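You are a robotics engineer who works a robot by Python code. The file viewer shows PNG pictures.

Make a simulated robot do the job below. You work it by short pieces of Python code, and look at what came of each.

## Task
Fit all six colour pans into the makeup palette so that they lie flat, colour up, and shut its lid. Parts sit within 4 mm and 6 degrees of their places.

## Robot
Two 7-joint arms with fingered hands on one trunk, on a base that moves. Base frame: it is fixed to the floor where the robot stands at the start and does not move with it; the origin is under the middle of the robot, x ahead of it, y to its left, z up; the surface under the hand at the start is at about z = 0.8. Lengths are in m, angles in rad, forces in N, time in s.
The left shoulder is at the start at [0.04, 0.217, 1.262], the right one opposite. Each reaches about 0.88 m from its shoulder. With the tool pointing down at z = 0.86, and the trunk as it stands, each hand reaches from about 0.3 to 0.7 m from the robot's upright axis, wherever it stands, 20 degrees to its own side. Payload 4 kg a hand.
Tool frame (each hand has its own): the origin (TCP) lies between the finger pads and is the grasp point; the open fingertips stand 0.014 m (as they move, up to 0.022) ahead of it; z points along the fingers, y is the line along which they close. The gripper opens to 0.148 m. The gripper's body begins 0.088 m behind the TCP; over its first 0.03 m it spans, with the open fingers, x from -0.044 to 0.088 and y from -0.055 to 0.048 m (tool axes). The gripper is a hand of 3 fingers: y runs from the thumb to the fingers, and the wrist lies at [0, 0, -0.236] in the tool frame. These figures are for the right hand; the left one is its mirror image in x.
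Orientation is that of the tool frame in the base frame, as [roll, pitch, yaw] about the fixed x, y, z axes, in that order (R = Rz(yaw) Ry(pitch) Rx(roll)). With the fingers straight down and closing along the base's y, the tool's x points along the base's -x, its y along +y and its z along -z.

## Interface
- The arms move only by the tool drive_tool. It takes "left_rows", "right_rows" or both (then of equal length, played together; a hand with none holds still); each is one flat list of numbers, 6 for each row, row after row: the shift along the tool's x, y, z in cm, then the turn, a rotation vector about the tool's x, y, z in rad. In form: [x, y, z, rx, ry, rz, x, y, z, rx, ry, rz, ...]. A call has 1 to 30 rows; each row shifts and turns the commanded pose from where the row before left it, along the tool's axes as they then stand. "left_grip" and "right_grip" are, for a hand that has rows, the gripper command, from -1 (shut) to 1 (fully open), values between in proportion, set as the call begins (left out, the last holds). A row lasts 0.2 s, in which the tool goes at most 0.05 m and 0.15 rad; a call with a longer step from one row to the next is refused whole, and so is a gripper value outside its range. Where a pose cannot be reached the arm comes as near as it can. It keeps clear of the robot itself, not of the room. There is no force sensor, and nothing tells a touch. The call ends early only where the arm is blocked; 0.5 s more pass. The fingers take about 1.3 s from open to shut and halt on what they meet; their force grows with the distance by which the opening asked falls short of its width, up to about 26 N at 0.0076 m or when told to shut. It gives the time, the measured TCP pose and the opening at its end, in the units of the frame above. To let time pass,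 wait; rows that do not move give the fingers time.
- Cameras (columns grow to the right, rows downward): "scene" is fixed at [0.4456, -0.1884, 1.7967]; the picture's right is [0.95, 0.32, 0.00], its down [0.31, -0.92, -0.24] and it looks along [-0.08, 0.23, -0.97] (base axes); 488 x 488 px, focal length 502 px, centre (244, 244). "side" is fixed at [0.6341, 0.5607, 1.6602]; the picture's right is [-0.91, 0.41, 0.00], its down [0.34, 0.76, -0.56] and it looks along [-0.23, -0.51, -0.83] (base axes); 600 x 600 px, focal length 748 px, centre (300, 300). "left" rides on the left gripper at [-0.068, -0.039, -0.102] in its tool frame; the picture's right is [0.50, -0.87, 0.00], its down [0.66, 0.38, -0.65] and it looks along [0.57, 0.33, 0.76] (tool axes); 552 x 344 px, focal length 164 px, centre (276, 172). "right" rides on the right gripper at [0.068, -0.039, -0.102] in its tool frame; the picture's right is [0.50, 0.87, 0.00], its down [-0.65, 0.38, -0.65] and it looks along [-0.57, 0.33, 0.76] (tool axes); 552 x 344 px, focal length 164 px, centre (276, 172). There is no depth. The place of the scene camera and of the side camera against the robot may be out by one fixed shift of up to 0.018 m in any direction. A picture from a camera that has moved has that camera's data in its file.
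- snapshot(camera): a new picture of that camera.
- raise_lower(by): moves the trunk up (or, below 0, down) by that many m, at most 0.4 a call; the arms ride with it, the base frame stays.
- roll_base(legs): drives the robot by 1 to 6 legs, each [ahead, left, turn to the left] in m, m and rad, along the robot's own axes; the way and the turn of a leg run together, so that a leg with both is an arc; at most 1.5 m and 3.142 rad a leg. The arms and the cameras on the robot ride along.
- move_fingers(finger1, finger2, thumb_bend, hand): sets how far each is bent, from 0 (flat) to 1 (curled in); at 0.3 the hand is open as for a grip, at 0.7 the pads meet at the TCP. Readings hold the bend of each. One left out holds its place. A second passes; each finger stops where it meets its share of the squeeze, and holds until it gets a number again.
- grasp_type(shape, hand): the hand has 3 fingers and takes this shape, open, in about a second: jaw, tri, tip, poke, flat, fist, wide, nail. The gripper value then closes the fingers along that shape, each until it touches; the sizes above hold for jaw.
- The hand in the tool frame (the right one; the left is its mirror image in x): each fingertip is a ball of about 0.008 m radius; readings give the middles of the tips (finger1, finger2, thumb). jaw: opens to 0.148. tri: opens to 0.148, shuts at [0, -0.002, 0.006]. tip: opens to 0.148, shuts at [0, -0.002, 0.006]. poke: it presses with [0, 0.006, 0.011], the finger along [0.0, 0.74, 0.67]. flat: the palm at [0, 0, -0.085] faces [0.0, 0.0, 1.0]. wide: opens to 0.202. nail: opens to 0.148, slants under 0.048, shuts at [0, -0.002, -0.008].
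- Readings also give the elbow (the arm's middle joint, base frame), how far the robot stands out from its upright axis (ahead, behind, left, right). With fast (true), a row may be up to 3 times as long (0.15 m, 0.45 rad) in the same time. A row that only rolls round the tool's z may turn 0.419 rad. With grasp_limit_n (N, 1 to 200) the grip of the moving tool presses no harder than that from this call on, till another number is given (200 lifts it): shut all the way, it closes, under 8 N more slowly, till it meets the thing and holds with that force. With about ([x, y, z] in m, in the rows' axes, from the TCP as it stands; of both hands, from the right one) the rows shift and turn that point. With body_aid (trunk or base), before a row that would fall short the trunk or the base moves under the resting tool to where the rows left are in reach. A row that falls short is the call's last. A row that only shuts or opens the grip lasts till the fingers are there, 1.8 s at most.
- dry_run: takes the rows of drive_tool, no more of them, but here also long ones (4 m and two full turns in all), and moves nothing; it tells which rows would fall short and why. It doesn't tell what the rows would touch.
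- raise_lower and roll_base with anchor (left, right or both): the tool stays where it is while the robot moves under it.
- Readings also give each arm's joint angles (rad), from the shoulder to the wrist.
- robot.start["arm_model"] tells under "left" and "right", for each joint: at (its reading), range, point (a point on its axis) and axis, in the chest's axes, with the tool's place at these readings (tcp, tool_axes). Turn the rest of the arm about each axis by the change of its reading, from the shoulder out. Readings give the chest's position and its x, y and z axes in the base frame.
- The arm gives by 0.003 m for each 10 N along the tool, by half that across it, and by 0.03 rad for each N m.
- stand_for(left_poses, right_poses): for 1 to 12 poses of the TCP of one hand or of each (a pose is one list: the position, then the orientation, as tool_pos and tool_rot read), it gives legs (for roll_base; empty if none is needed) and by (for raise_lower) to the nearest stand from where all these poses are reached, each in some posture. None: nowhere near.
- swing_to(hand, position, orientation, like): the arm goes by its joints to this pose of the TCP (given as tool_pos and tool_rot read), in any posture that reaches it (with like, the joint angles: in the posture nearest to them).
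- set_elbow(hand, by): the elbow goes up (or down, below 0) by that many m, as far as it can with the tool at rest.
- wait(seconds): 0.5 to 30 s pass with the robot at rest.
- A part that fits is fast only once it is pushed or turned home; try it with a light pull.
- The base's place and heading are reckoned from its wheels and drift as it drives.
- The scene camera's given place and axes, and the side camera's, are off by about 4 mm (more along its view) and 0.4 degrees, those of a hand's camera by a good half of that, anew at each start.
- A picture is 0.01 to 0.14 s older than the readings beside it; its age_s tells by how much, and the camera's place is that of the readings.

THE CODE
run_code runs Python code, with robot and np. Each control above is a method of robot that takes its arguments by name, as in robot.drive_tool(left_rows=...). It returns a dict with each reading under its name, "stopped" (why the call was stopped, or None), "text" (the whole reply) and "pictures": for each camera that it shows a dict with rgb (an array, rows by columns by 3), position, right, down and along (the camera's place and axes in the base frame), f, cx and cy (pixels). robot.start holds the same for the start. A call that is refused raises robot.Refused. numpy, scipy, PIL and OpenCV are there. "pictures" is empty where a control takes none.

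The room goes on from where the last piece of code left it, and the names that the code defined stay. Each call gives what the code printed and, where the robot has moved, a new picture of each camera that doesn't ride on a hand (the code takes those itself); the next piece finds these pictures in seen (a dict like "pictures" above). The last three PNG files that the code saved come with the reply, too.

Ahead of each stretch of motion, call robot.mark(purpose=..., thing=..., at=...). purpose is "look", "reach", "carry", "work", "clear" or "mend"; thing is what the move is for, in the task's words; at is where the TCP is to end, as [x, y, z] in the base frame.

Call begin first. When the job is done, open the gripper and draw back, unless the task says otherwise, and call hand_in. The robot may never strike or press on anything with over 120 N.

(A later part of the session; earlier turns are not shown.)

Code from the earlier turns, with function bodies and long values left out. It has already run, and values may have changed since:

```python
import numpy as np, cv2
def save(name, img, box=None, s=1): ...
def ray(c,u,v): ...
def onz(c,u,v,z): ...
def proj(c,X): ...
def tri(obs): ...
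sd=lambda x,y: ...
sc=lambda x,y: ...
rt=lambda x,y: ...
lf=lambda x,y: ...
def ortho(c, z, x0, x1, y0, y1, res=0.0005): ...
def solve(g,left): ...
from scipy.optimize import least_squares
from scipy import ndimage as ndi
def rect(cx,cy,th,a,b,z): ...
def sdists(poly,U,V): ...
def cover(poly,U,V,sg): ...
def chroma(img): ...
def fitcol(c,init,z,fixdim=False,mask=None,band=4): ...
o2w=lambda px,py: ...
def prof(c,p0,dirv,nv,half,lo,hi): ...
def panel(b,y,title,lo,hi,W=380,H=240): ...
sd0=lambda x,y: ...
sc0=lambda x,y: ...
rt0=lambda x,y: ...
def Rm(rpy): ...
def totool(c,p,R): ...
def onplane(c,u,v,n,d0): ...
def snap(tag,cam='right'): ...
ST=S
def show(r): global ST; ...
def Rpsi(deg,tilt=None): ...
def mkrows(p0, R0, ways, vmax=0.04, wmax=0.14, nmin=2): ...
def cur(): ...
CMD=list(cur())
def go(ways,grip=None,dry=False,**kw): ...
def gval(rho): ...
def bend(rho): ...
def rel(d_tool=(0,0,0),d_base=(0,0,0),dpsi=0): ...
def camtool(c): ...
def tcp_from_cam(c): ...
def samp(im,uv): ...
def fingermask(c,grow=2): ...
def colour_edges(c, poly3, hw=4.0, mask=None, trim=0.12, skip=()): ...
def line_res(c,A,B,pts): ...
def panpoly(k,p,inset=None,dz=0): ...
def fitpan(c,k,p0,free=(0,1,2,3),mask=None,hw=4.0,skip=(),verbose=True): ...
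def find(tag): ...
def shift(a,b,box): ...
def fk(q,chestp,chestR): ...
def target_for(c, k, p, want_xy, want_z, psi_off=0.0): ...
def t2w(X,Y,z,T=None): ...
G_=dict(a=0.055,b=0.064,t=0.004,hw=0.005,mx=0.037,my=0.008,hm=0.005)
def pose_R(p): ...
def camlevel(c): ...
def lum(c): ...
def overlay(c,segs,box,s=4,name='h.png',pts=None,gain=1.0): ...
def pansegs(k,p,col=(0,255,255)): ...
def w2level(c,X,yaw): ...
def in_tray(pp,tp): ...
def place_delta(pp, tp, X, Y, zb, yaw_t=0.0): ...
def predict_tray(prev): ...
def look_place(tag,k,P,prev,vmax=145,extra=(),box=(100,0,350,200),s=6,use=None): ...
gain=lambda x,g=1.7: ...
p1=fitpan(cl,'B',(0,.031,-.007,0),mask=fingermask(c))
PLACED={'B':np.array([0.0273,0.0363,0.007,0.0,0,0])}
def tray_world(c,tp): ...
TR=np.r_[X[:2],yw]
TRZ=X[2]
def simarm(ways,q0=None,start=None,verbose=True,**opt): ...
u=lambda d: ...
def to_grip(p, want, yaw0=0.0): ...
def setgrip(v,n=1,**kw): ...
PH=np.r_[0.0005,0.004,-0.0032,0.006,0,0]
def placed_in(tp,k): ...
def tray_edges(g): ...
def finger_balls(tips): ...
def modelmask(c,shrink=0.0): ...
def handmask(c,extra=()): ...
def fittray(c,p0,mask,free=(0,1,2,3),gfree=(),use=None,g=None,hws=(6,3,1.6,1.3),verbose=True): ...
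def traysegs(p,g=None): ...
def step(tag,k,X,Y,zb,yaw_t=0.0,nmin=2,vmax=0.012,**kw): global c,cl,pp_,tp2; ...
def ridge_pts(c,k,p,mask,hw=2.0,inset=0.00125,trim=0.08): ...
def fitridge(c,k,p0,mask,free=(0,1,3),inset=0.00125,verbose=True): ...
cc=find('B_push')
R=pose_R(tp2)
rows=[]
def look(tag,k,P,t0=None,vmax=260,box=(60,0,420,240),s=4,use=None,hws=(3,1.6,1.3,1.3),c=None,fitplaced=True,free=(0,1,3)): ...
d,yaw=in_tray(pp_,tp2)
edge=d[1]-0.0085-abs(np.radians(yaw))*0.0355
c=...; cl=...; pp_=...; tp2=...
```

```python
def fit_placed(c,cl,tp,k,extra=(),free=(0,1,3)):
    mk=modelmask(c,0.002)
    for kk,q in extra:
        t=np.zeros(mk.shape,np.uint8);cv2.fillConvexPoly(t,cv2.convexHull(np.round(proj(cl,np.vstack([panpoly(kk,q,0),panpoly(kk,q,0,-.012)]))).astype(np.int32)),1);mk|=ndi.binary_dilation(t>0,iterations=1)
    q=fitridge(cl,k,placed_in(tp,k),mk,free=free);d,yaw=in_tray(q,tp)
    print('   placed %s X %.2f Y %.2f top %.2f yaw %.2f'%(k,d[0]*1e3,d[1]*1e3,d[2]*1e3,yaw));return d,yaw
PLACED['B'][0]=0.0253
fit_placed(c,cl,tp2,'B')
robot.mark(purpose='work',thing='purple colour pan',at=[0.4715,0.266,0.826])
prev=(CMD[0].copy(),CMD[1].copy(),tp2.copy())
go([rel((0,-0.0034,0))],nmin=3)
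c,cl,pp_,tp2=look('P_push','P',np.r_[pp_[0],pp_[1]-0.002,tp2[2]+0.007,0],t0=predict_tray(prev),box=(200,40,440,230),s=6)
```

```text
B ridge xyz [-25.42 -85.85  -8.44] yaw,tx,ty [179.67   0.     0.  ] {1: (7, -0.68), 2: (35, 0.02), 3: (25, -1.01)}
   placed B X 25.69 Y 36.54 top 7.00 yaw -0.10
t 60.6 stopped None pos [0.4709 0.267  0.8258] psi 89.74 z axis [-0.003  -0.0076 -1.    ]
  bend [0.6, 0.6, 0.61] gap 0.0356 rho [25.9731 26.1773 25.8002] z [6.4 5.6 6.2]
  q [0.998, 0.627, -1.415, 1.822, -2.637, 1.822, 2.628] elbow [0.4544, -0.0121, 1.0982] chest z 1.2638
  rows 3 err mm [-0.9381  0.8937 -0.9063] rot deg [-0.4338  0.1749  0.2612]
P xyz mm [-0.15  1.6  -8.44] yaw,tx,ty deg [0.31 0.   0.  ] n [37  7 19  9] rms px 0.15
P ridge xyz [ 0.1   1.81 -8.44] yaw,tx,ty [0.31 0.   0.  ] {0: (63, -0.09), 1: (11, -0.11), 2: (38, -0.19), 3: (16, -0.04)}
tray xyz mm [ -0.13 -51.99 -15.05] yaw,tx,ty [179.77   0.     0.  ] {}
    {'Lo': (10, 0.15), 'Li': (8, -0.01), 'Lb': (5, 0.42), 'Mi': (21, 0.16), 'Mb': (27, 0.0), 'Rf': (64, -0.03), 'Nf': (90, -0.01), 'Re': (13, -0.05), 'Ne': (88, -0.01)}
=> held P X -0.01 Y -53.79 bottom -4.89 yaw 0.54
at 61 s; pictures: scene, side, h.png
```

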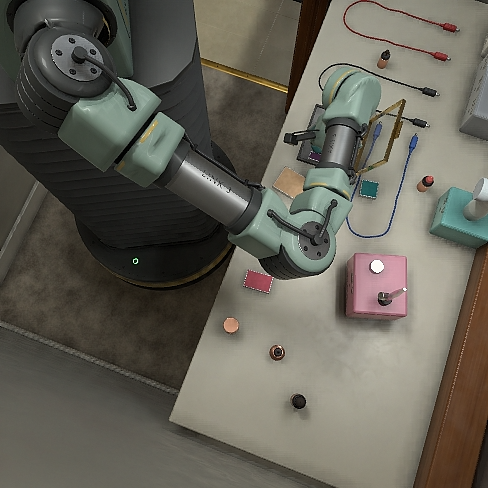

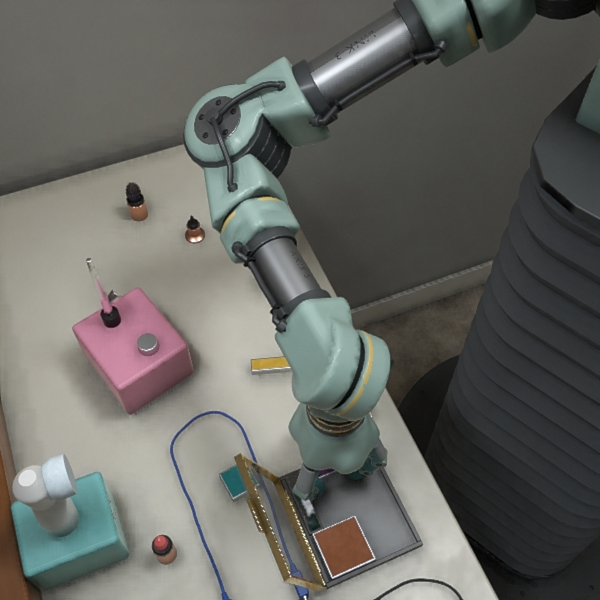

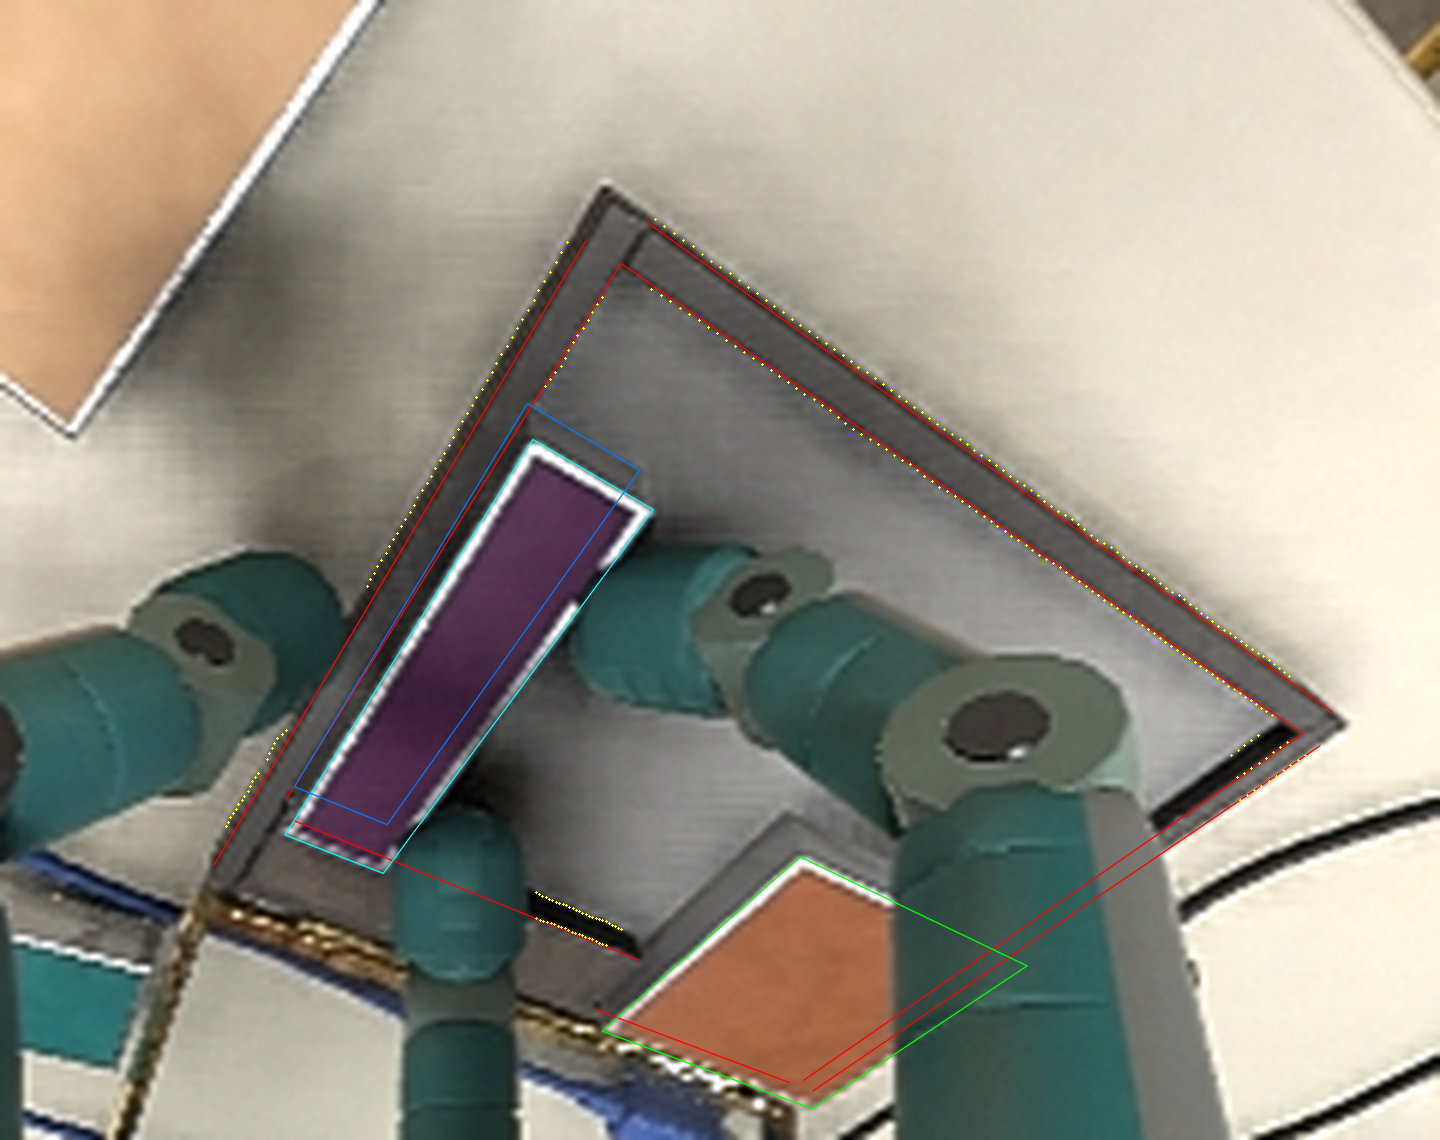

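```python
PLACED['B']=np.array([0.0256,0.0365,0.007,0,0,0]);PLACED['P']=np.array([0.0,-0.0538,0.007,np.radians(0.5),0,0])
def settray(c,tp):
    global TR,TRZ
    X,yw=tray_world(c,tp);TR=np.r_[X[:2],yw];TRZ=X[2];print('tray world',X,np.degrees(yw))
settray(c,tp2)
KP=np.array([0.4200,-0.0232]);psiK=92.8
tK=np.r_[KP+0.0175*u(psiK),0.846]
Yd=CMD[1][:,1]
w=[(CMD[0]+Yd*0.002+[0,0,0.003],CMD[1],0.12),(CMD[0]+Yd*0.002+[-0.003,0,0.028],CMD[1],0.6),([0.445,0.19,0.868],Rpsi(91)),([0.421,0.02,0.862],Rpsi(psiK)),(tK,Rpsi(psiK),0.7)]
simarm(w)
robot.mark(purpose='reach',thing='pink colour pan',at=[float(tK[0]),float(tK[1]),0.815])
go(w,grasp_limit_n=8)
r=robot.move_fingers(finger1=bend(0.018),finger2=bend(0.018),thumb_bend=0.50,hand='right');show(r)
c=snap('K_hover');cl=camlevel(c)
p=fitpan(cl,'K',w2level(c,[*KP,0.8115],np.radians(2.8)),mask=fingermask(c));p=fitridge(cl,'K',p,modelmask(c,.003),free=(0,1,2,3))
overlay(cl,pansegs('K',p),(156,40,396,220),5)
```

```text
tray world [0.4714 0.3182 0.8107] -0.6235634559855983
q end [ 0.7382  1.4017 -1.3785  2.2441 -2.4929  1.396   2.5083] 
q min [ 0.7382  0.6182 -1.4095  1.7989 -2.6317  1.396   2.5083] 
q max [ 1.0457  1.4017 -1.3603  2.2809 -2.4929  1.879   2.6429] 
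elbow end [ 0.3469 -0.2477  1.2013] elbow min y -0.248 min z 1.097
t 63.7 stopped None pos [ 0.4187 -0.0046  0.8464] psi 92.67 z axis [ 0.0032 -0.0044 -1.    ]
  bend [0.6, 0.6, 0.61] gap 0.0356 rho [25.9731 26.1773 25.8002] z [6.4 5.6 6.2]
  q [0.728, 1.408, -1.372, 2.258, -2.505, 1.396, 2.52] elbow [0.3455, -0.2511, 1.2015] chest z 1.2643
  rows 11 err mm [-0.4451  1.1209  0.4   ] rot deg [-0.2546 -0.1842 -0.1308]
t 65.1 stopped None pos [ 0.4192 -0.005   0.8456] psi 92.67 z axis [ 0.0031 -0.0025 -1.    ]
  bend [0.64, 0.64, 0.5] gap 0.0414 rho [19.6331 20.1341 44.0001] z [6.  5.6 6.1]
  q [0.726, 1.407, -1.372, 2.26, -2.508, 1.4, 2.522] elbow [0.344, -0.2493, 1.201] chest z 1.2643
K xyz mm [  0.35  19.46 -33.29] yaw,tx,ty deg [-179.76    0.      0.  ] n [24 20 18 16] rms px 0.12
K ridge xyz [  0.53  19.35 -33.24] yaw,tx,ty [-179.73    0.      0.  ] {0: (34, 0.01), 1: (35, -0.01), 2: (33, 0.01), 3: (5, -0.06)}
at 65 s; pictures: scene, side, h.png
```

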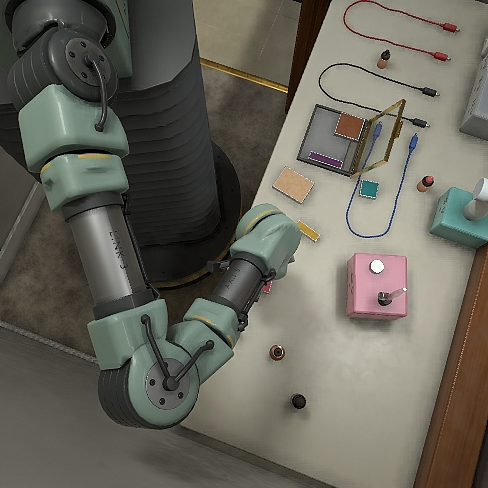

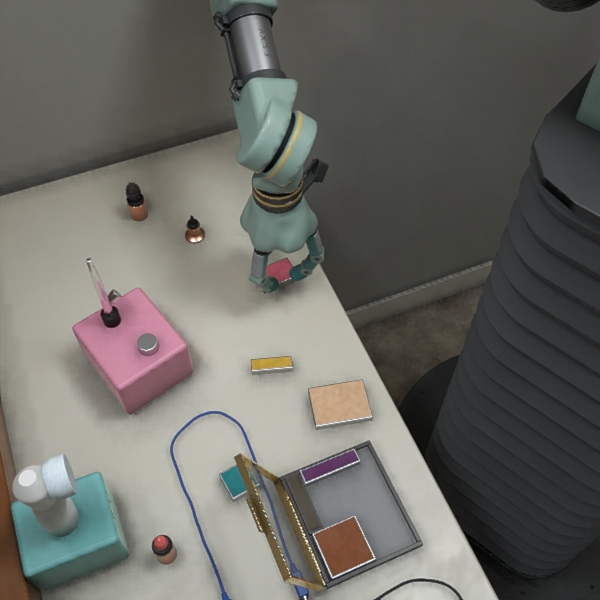

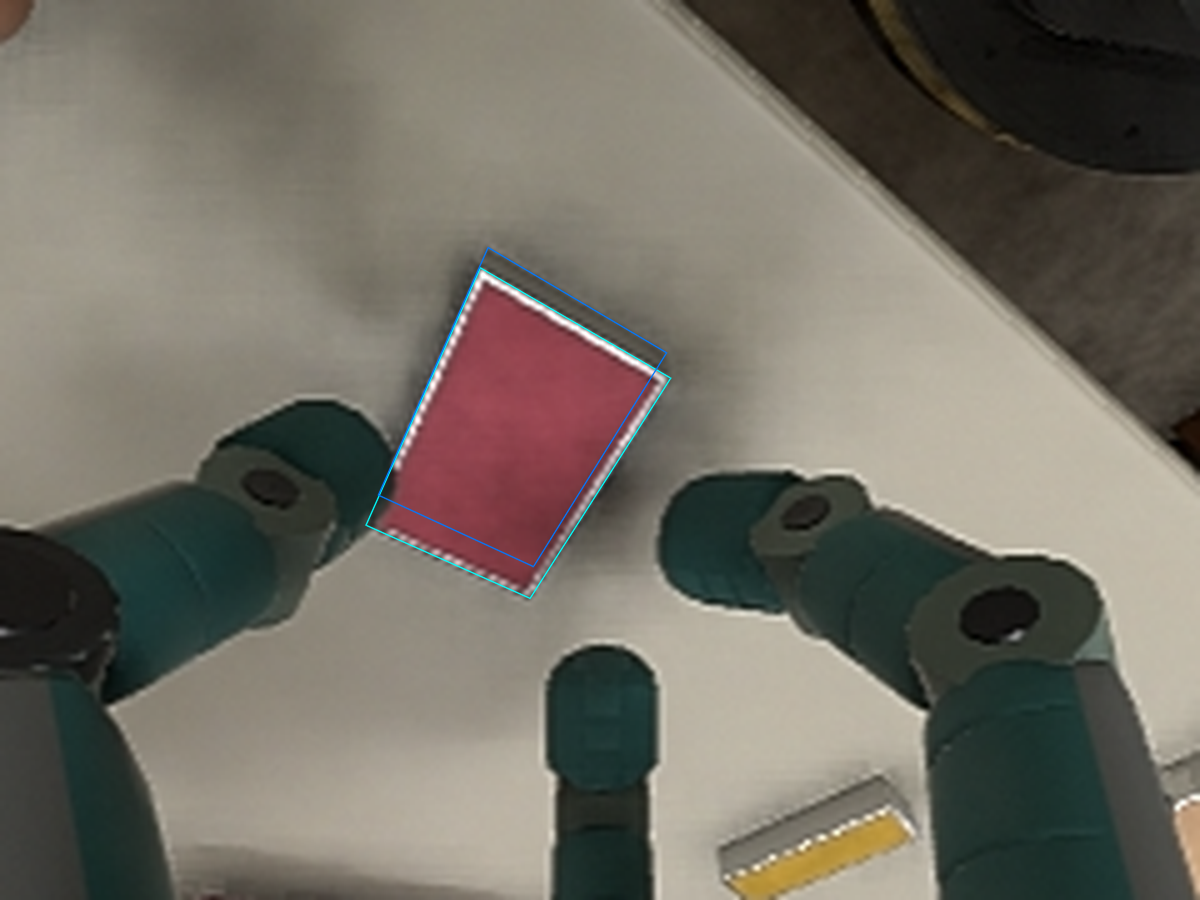

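```python
tp_,tR=to_grip(p,(0,0.0173,-0.0042));print(tp_)
go([(tp_+[0,0,0.016],tR),(tp_,tR,0.55)],vmax=0.014,grasp_limit_n=4)
print(ST['right_fingertips'])
c=snap('K_pre');cl=camlevel(c)
p=fitpan(cl,'K',(0,0.0173,-0.0037,0),mask=fingermask(c));p=fitridge(cl,'K',p,modelmask(c,.003),free=(0,1,2,3))
overlay(cl,pansegs('K',p),(176,70,356,210),7)
```

```text
[ 0.4186 -0.0078  0.817 ]
t 66.4 stopped None pos [ 0.4179 -0.0066  0.8171] psi 93.24 z axis [ 0.0011 -0.0025 -1.    ]
  bend [0.64, 0.64, 0.5] gap 0.0417 rho [19.6331 20.1341 45.9001] z [6.  5.6 6.4]
  q [0.674, 1.368, -1.391, 2.199, -2.543, 1.333, 2.541] elbow [0.3469, -0.2431, 1.1895] chest z 1.2643
  rows 5 err mm [-0.7305  1.1954  0.1372] rot deg [-0.1452 -0.0654  0.1678]
[[0.0175, 0.0089, 0.006], [-0.0173, 0.0103, 0.0056], [0.0001, -0.0459, 0.0064]]
K xyz mm [-0.01 17.92 -4.27] yaw,tx,ty deg [-0.31  0.    0.  ] n [27 19 19 23] rms px 0.12
K ridge xyz [-0.3  17.78 -5.1 ] yaw,tx,ty [-0.2  0.   0. ] {0: (50, 0.0), 2: (30, 0.01), 3: (40, 0.0)}
at 66 s; pictures: scene, side, h.png
```

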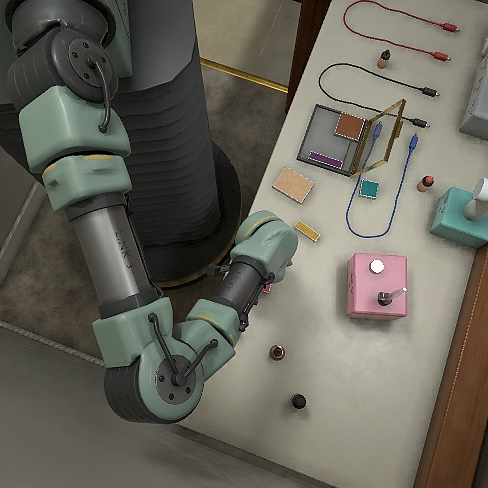

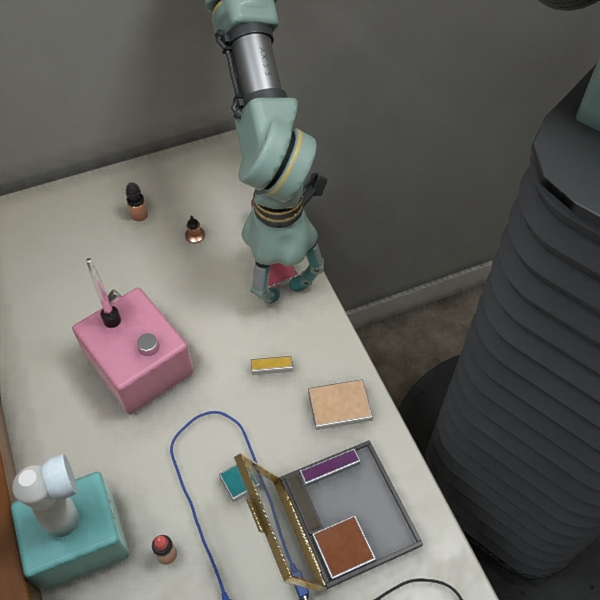

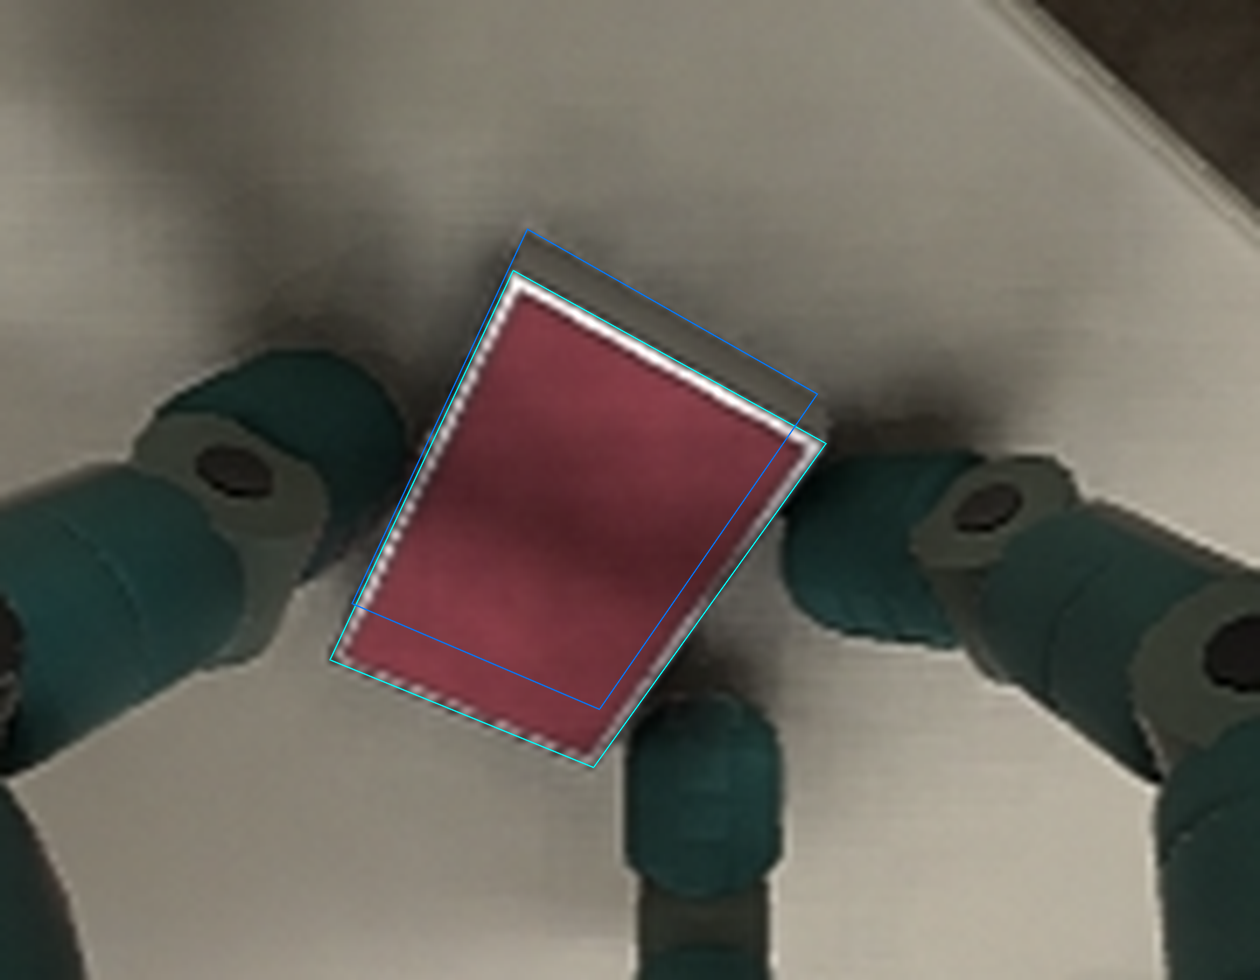

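```python
go([rel((0,0,0.0008))],nmin=1)
r=robot.move_fingers(thumb_bend=0.565,hand='right');show(r);print(r['right_fingertips'])
c=snap('K_grip');cl=camlevel(c)
p=fitpan(cl,'K',(0,0.0145,-0.0037,0),mask=fingermask(c));pr=fitridge(cl,'K',p,modelmask(c,.003),free=(0,1,2,3))
robot.mark(purpose='carry',thing='pink colour pan',at=[0.475,0.30,0.826])
go([(CMD[0]+[0,0,0.016],CMD[1])],vmax=0.008);print(ST['right_fingertips'])
c=snap('K_lift');cl=camlevel(c)
p=fitpan(cl,'K',p,mask=fingermask(c));pr=fitridge(cl,'K',p,modelmask(c,.003),free=(0,1,2,3))
overlay(cl,pansegs('K',p),(176,70,356,210),7)
```

```text
t 66.8 stopped None pos [ 0.4179 -0.0067  0.8167] psi 93.24 z axis [ 0.0011 -0.0025 -1.    ]
  bend [0.64, 0.64, 0.5] gap 0.0417 rho [19.6331 20.1341 45.9001] z [6.  5.6 6.4]
  q [0.672, 1.368, -1.391, 2.199, -2.543, 1.333, 2.541] elbow [0.3469, -0.2431, 1.1895] chest z 1.2643
  rows 2 err mm [-0.7305  1.0954  0.5372] rot deg [-0.1452 -0.0654  0.1678]
t 68.1 stopped None pos [ 0.4179 -0.0069  0.817 ] psi 93.24 z axis [ 0.0011 -0.0025 -1.    ]
  bend [0.64, 0.64, 0.54] gap 0.036 rho [20.8291 20.1341 37.7012] z [5.9 5.6 5.8]
  q [0.672, 1.368, -1.391, 2.199, -2.543, 1.333, 2.541] elbow [0.3469, -0.2431, 1.1895] chest z 1.2644
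[[0.0173, 0.0116, 0.0059], [-0.0173, 0.0103, 0.0056], [-0.0003, -0.0377, 0.0058]]
K xyz mm [-0.05 12.47 -3.81] yaw,tx,ty deg [0.26 0.   0.  ] n [18 18 11 22] rms px 0.22
K ridge xyz [-0.38 12.36 -4.74] yaw,tx,ty [0.25 0.   0.  ] {0: (42, -0.01), 2: (13, -0.0), 3: (39, 0.0)}
t 69.4 stopped None pos [ 0.4183 -0.0063  0.8315] psi 93.24 z axis [ 0.0013 -0.0045 -1.    ]
  bend [0.64, 0.63, 0.54] gap 0.0358 rho [19.86   20.1341 37.7012] z [6.4 5.6 5.8]
  q [0.693, 1.393, -1.375, 2.234, -2.524, 1.365, 2.525] elbow [0.345, -0.2465, 1.1959] chest z 1.2643
  rows 4 err mm [-0.3305  1.4954 -0.6628] rot deg [-0.2596 -0.0717  0.1678]
[[0.0171, 0.0101, 0.0064], [-0.0173, 0.0103, 0.0056], [-0.0003, -0.0377, 0.0058]]
K xyz mm [-0.21 12.45 -4.19] yaw,tx,ty deg [0.44 0.   0.  ] n [17 18 12 22] rms px 0.28
K ridge xyz [ 1.5  12.81 -0.26] yaw,tx,ty [0.32 0.   0.  ] {0: (43, 0.0), 2: (1, 0.0), 3: (40, -0.01)}
at 69 s; pictures: scene, side, h.png
```

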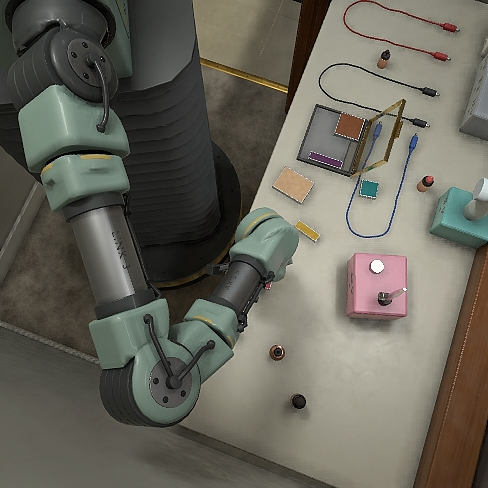

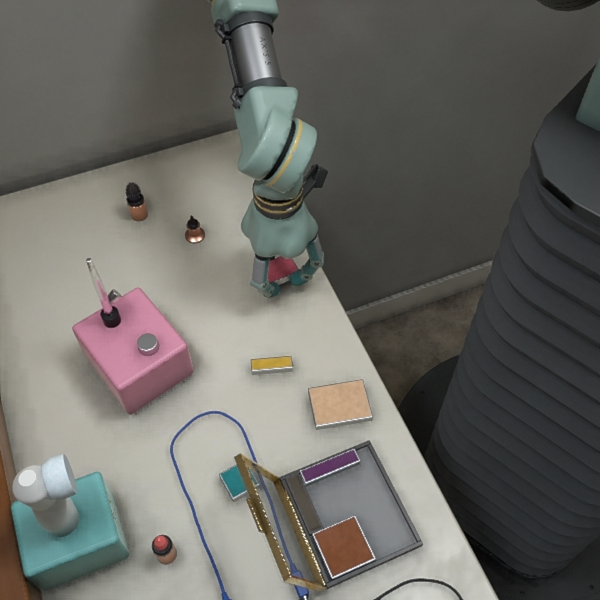

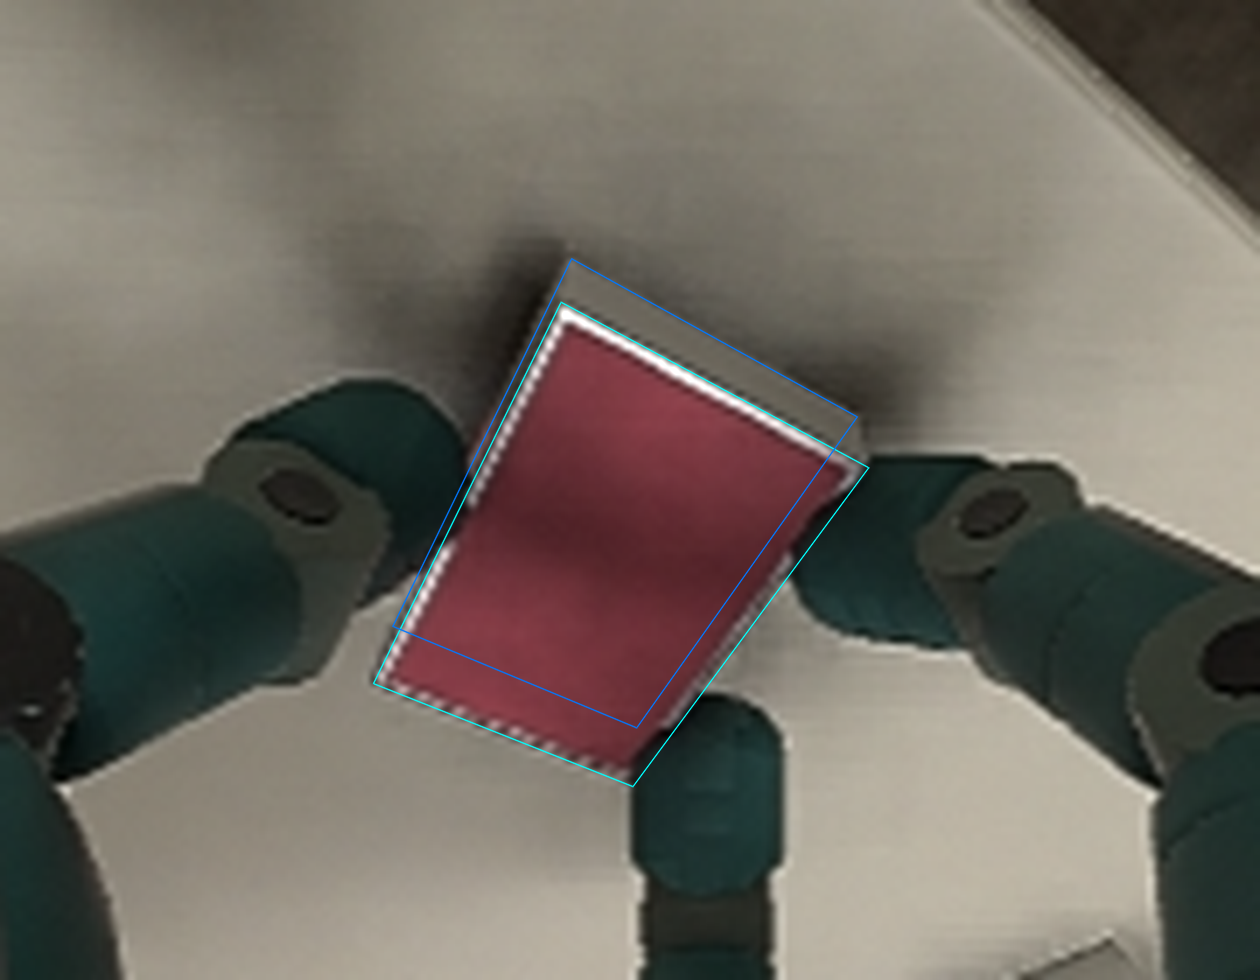

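```python
KH=np.r_[-0.0001,0.0125,-0.004,0.006,0,0]
psiT=180+np.degrees(TR[2])-0.35
w=[([0.422,0.01,0.862],Rpsi(102)),([0.445,0.17,0.872],Rpsi(148)),([0.465,0.285,0.862],Rpsi(175)),(t2w(0.002,-0.0175,0.846),Rpsi(psiT),0.8)]
simarm(w)
go(w);print(ST['right_fingertips'])
c=snap('K_over');cl=camlevel(c)
t0=np.r_[w2level(c,[TR[0],TR[1],TRZ],TR[2]),0,0]
c,cl,pp_,tp2=look('K_over','K',KH,c=c,box=(140,30,420,240),s=5,hws=(4,3,1.6,1.3))
```

```text
q end [ 1.177   0.5379 -1.6011  1.7404 -2.4581  1.6863  1.1934] 
q min [ 0.6995  0.5379 -1.6011  1.7404 -2.5555  1.3737  1.1934] 
q max [ 1.1877  1.3812 -1.3598  2.2739 -2.4581  1.7764  2.5158] 
elbow end [0.4773 0.027  1.138 ] elbow min y -0.248 min z 1.138
t 73.1 stopped None pos [0.4708 0.3014 0.8447] psi 178.96 z axis [ 0.0006 -0.001  -1.    ]
  bend [0.64, 0.63, 0.54] gap 0.0358 rho [19.86   20.1341 37.7012] z [6.4 5.6 5.8]
  q [1.201, 0.552, -1.637, 1.782, -2.447, 1.665, 1.239] elbow [0.4796, 0.0265, 1.1444] chest z 1.2636
  rows 12 err mm [-2.425   0.7088 -1.3   ] rot deg [-0.0579 -0.0329 -0.0694]
[[0.0171, 0.0101, 0.0064], [-0.0173, 0.0103, 0.0056], [-0.0003, -0.0377, 0.0058]]
K xyz mm [ 0.04 12.6  -4.  ] yaw,tx,ty deg [0.86 0.   0.  ] n [17 18 10 22] rms px 0.24
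K ridge xyz [ 0.04 12.45 -4.  ] yaw,tx,ty [0.65 0.   0.  ] {0: (17, -0.02), 2: (2, -1.33), 3: (40, 0.0)}
tray xyz mm [-17.39  -1.7  -34.14] yaw,tx,ty [90.37  0.    0.  ] {}
    {'Lo': (17, 0.04), 'Li': (16, -0.23), 'Lb': (14, 0.26), 'No': (46, -0.08), 'Ni': (43, -0.05), 'Nb': (43, 0.17), 'Rf': (90, -0.0), 'Re': (10, 0.18)}
=> held K X 14.04 Y -17.52 bottom 18.64 yaw 0.28
at 73 s; pictures: scene, side, h.png
```

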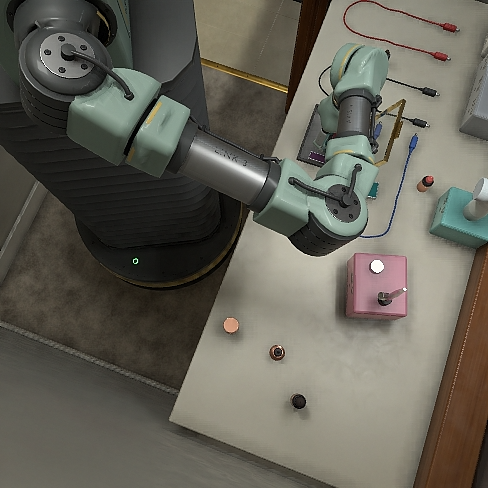

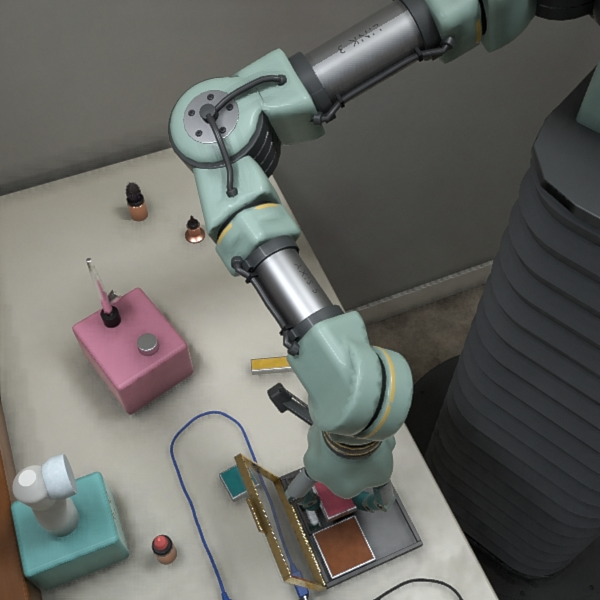

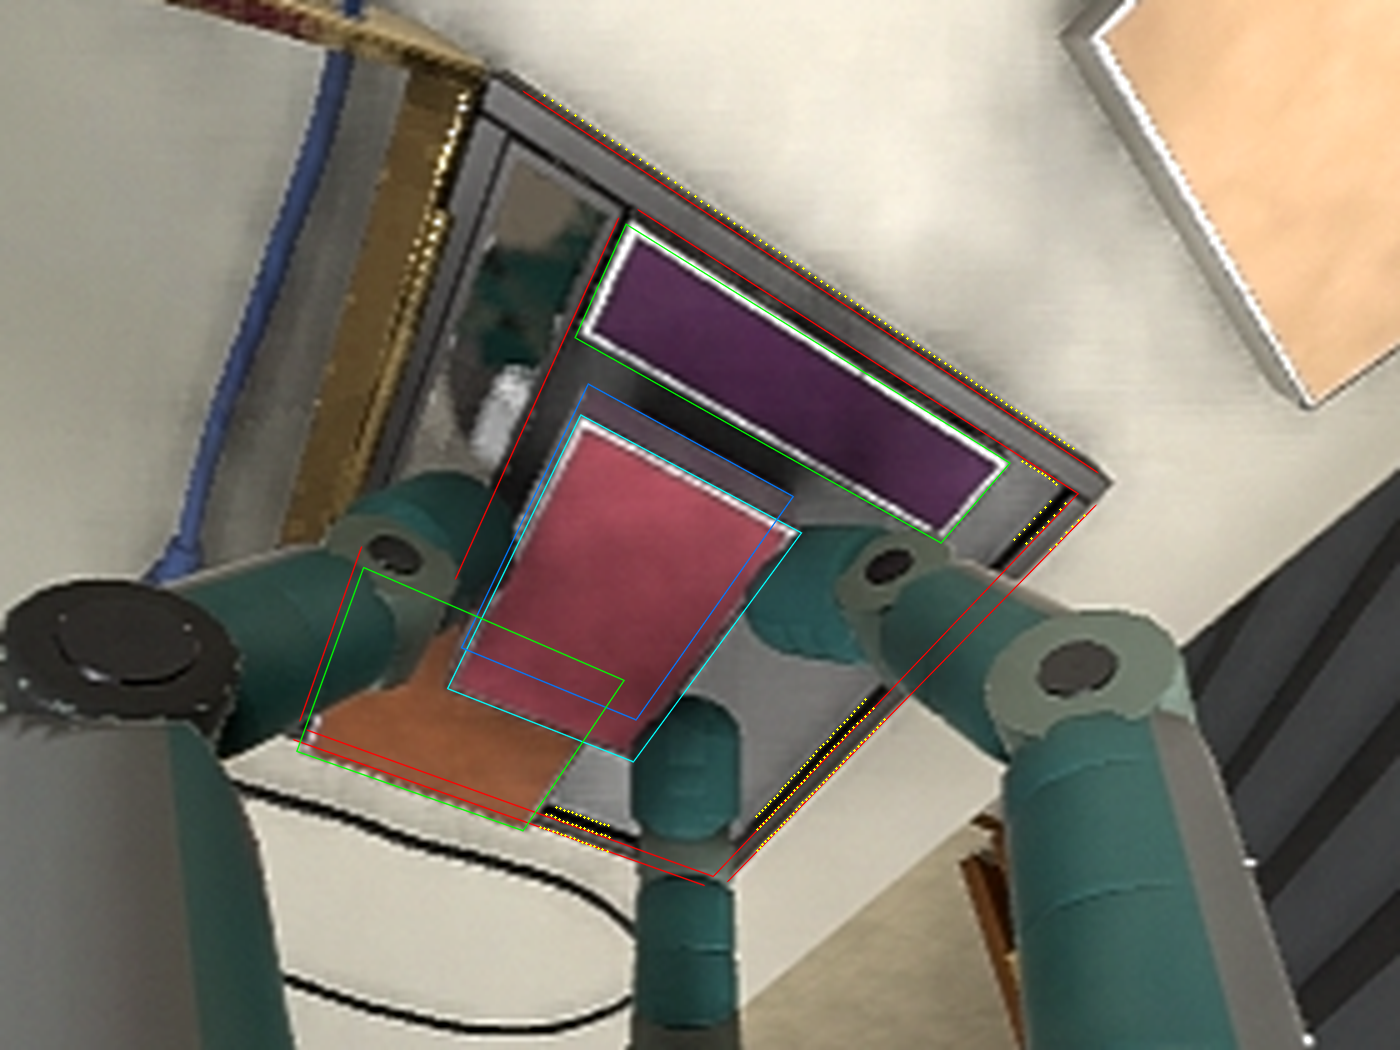

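```python
d,yaw=fit_placed(c,cl,tp2,'P',extra=[('K',pp_)]);fit_placed(c,cl,tp2,'P',extra=[('K',pp_)],free=(0,1,2,3))
PLACED['P']=np.array([d[0],d[1],0.007,np.radians(yaw),0,0])
print('P left face at X=18:',d[1]+0.0085+np.radians(yaw)*0.018)
step('K_near','K',0.0174,-0.0176,0.0095,box=(160,30,400,230),s=6)
fit_placed(c,cl,tp2,'P',extra=[('K',pp_)]);
```

```text
P ridge xyz [ 36.86  -1.74 -27.14] yaw,tx,ty [90.43  0.    0.  ] {0: (69, -0.01), 1: (14, 0.31), 2: (74, -0.01), 3: (17, 0.15)}
   placed P X -0.39 Y -54.26 top 7.00 yaw 0.06
P ridge xyz [ 36.74  -1.83 -27.67] yaw,tx,ty [90.43  0.    0.  ] {0: (68, -0.06), 1: (14, 0.08), 2: (73, -0.04), 3: (17, 0.06)}
   placed P X -0.48 Y -54.13 top 6.47 yaw 0.06
P left face at X=18: -0.04573943027693996
pan in tray frame: X 14.04 Y -17.52 bottom 18.64 yaw 0.28
move mm [ 3.36   -0.0517 -9.1417]
t 74.0 stopped None pos [0.4747 0.3015 0.8348] psi 178.96 z axis [ 0.0005 -0.003  -1.    ]
  bend [0.64, 0.63, 0.54] gap 0.0358 rho [19.86   20.1341 37.7012] z [6.4 5.6 5.8]
  q [1.187, 0.548, -1.639, 1.752, -2.447, 1.646, 1.227] elbow [0.479, 0.0277, 1.1386] chest z 1.2636
  rows 2 err mm [-1.885   0.8605 -2.0583] rot deg [-0.1725 -0.0305  0.2123]
K xyz mm [ 0.1  12.76 -4.  ] yaw,tx,ty deg [0.25 0.   0.  ] n [17 18  9 22] rms px 0.21
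K ridge xyz [ 0.04 12.52 -4.  ] yaw,tx,ty [0.53 0.   0.  ] {0: (22, -0.01), 3: (40, 0.0)}
tray xyz mm [-18.21  -5.42 -25.06] yaw,tx,ty [90.44  0.    0.  ] {}
    {'Lo': (11, 0.05), 'Li': (9, -0.27), 'Lb': (8, 0.24), 'No': (49, -0.12), 'Ni': (44, 0.02), 'Nb': (44, 0.17), 'Rf': (90, -0.01), 'Re': (6, 0.17)}
=> held K X 17.80 Y -18.38 bottom 9.56 yaw 0.08
P ridge xyz [ 36.04  -5.56 -18.06] yaw,tx,ty [90.46  0.    0.  ] {0: (9, -0.02), 1: (9, 0.44), 2: (75, -0.01), 3: (18, 0.1)}
   placed P X -0.55 Y -54.24 top 7.00 yaw 0.02
at 74 s; pictures: scene, side, h.png
```

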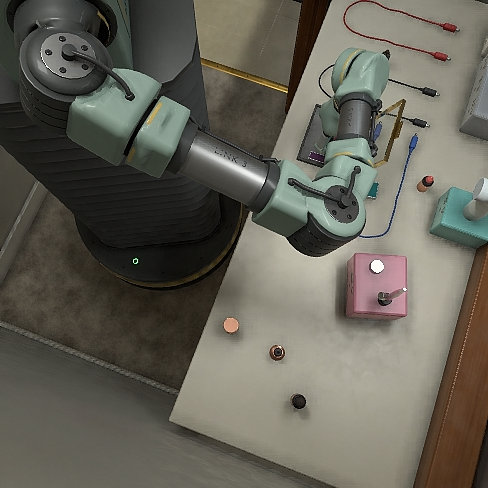

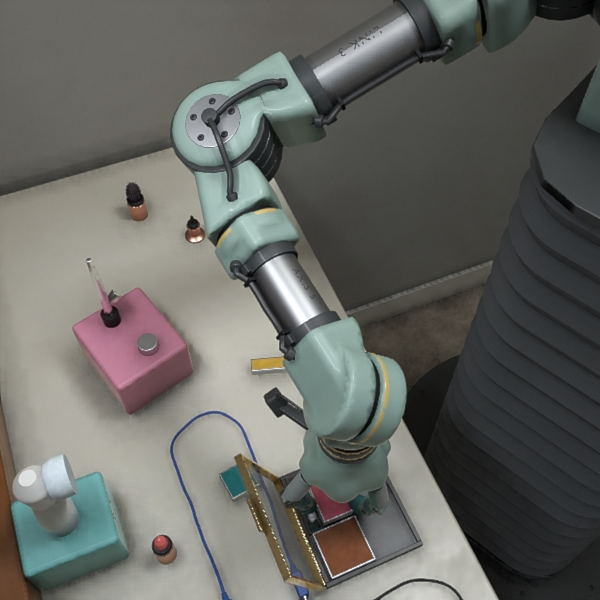

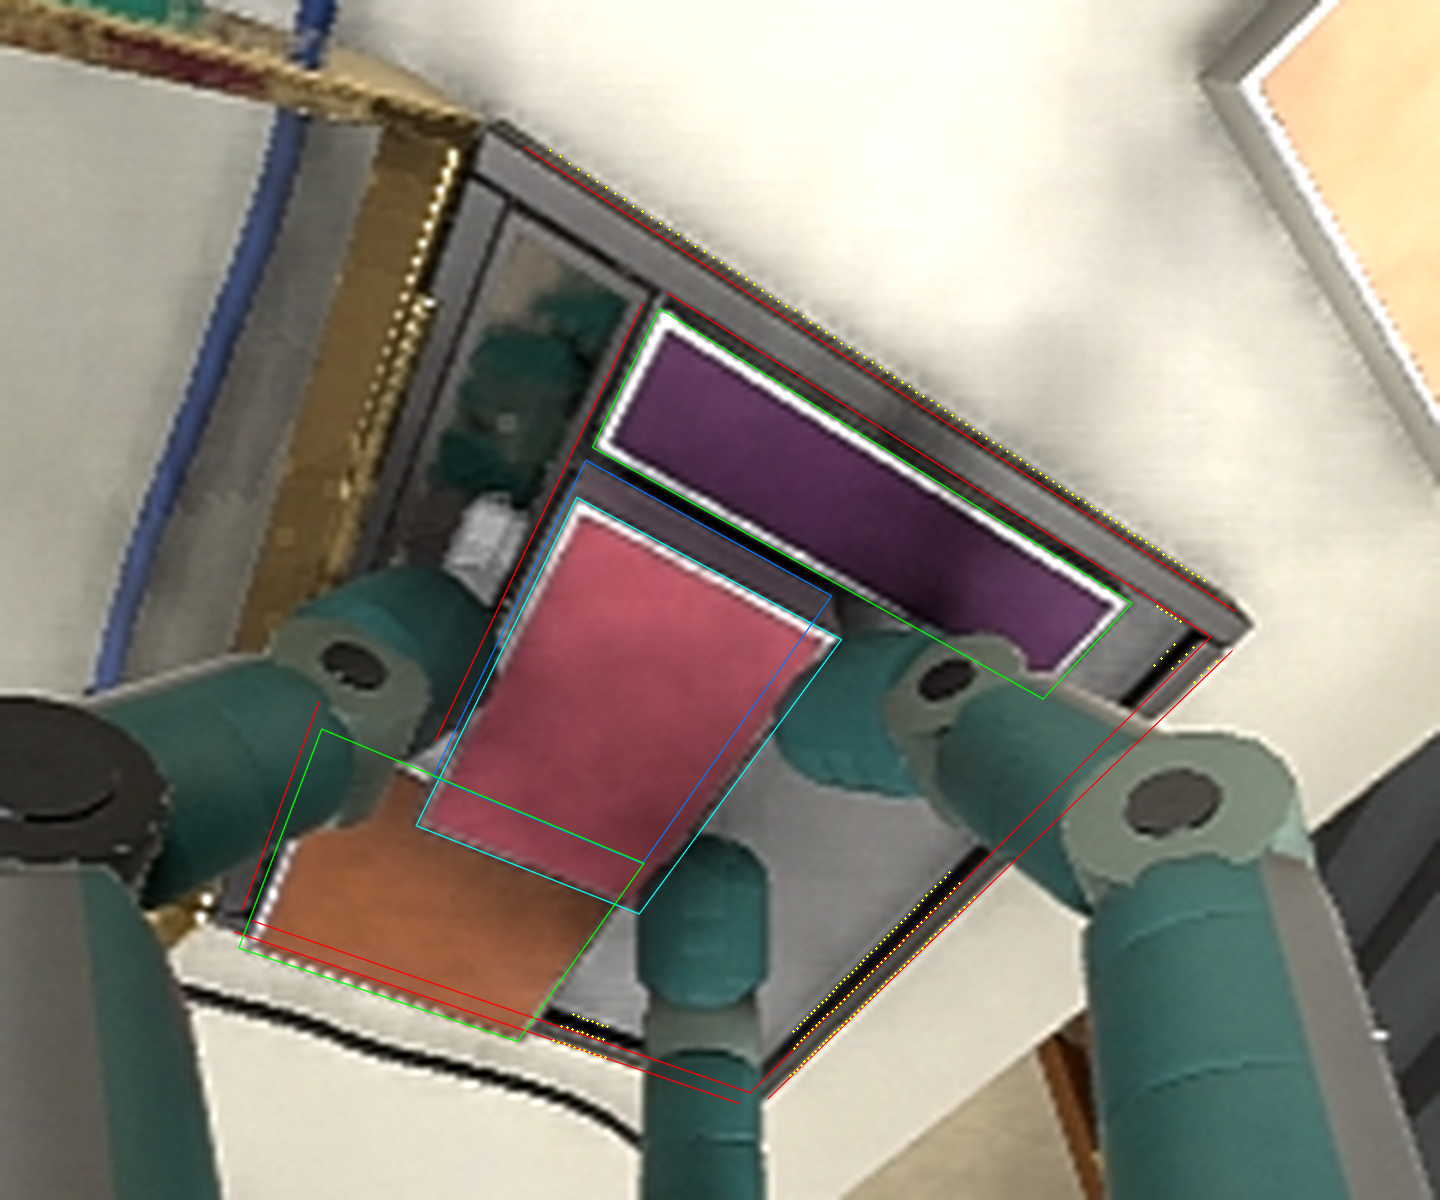

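```python
step('K_set','K',0.0177,-0.0179,0.0011,box=(160,30,400,230),s=6,nmin=3)
fit_placed(c,cl,tp2,'P',extra=[('K',pp_)]);print(ST['right_fingertips'])
```

```text
pan in tray frame: X 17.80 Y -18.38 bottom 9.56 yaw 0.08
move mm [-0.0916  0.5028 -8.4616]
t 74.9 stopped None pos [0.4744 0.3026 0.8273] psi 178.96 z axis [ 0.0005 -0.003  -1.    ]
  bend [0.64, 0.63, 0.54] gap 0.0358 rho [19.86   20.1341 37.7012] z [6.4 5.6 5.8]
  q [1.171, 0.541, -1.641, 1.735, -2.456, 1.63, 1.227] elbow [0.475, 0.0276, 1.1341] chest z 1.2636
  rows 3 err mm [-2.0934  1.4576 -1.0967] rot deg [-0.1726 -0.0304  0.2965]
K xyz mm [ 0.19 12.75 -4.  ] yaw,tx,ty deg [0.29 0.   0.  ] n [18 18 10 22] rms px 0.18
K ridge xyz [ 0.03 12.59 -4.  ] yaw,tx,ty [0.27 0.   0.  ] {0: (24, 0.02), 3: (40, 0.01)}
tray xyz mm [-16.85  -5.47 -16.95] yaw,tx,ty [90.43  0.    0.  ] {}
    {'Lo': (10, 0.08), 'Li': (9, -0.2), 'Lb': (7, 0.29), 'No': (48, -0.09), 'Ni': (46, -0.08), 'Nb': (46, 0.22), 'Rf': (90, -0.01), 'Re': (5, 0.25)}
=> held K X 17.93 Y -17.02 bottom 1.45 yaw -0.17
P ridge xyz [37.36 -5.62 -9.95] yaw,tx,ty [90.45  0.    0.  ] {0: (9, -0.01), 1: (8, 0.56), 2: (79, 0.0), 3: (19, 0.07)}
   placed P X -0.56 Y -54.21 top 7.00 yaw 0.02
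[[0.0171, 0.0101, 0.0064], [-0.0173, 0.0103, 0.0056], [-0.0003, -0.0377, 0.0058]]
at 75 s; pictures: scene, side, h.png
```

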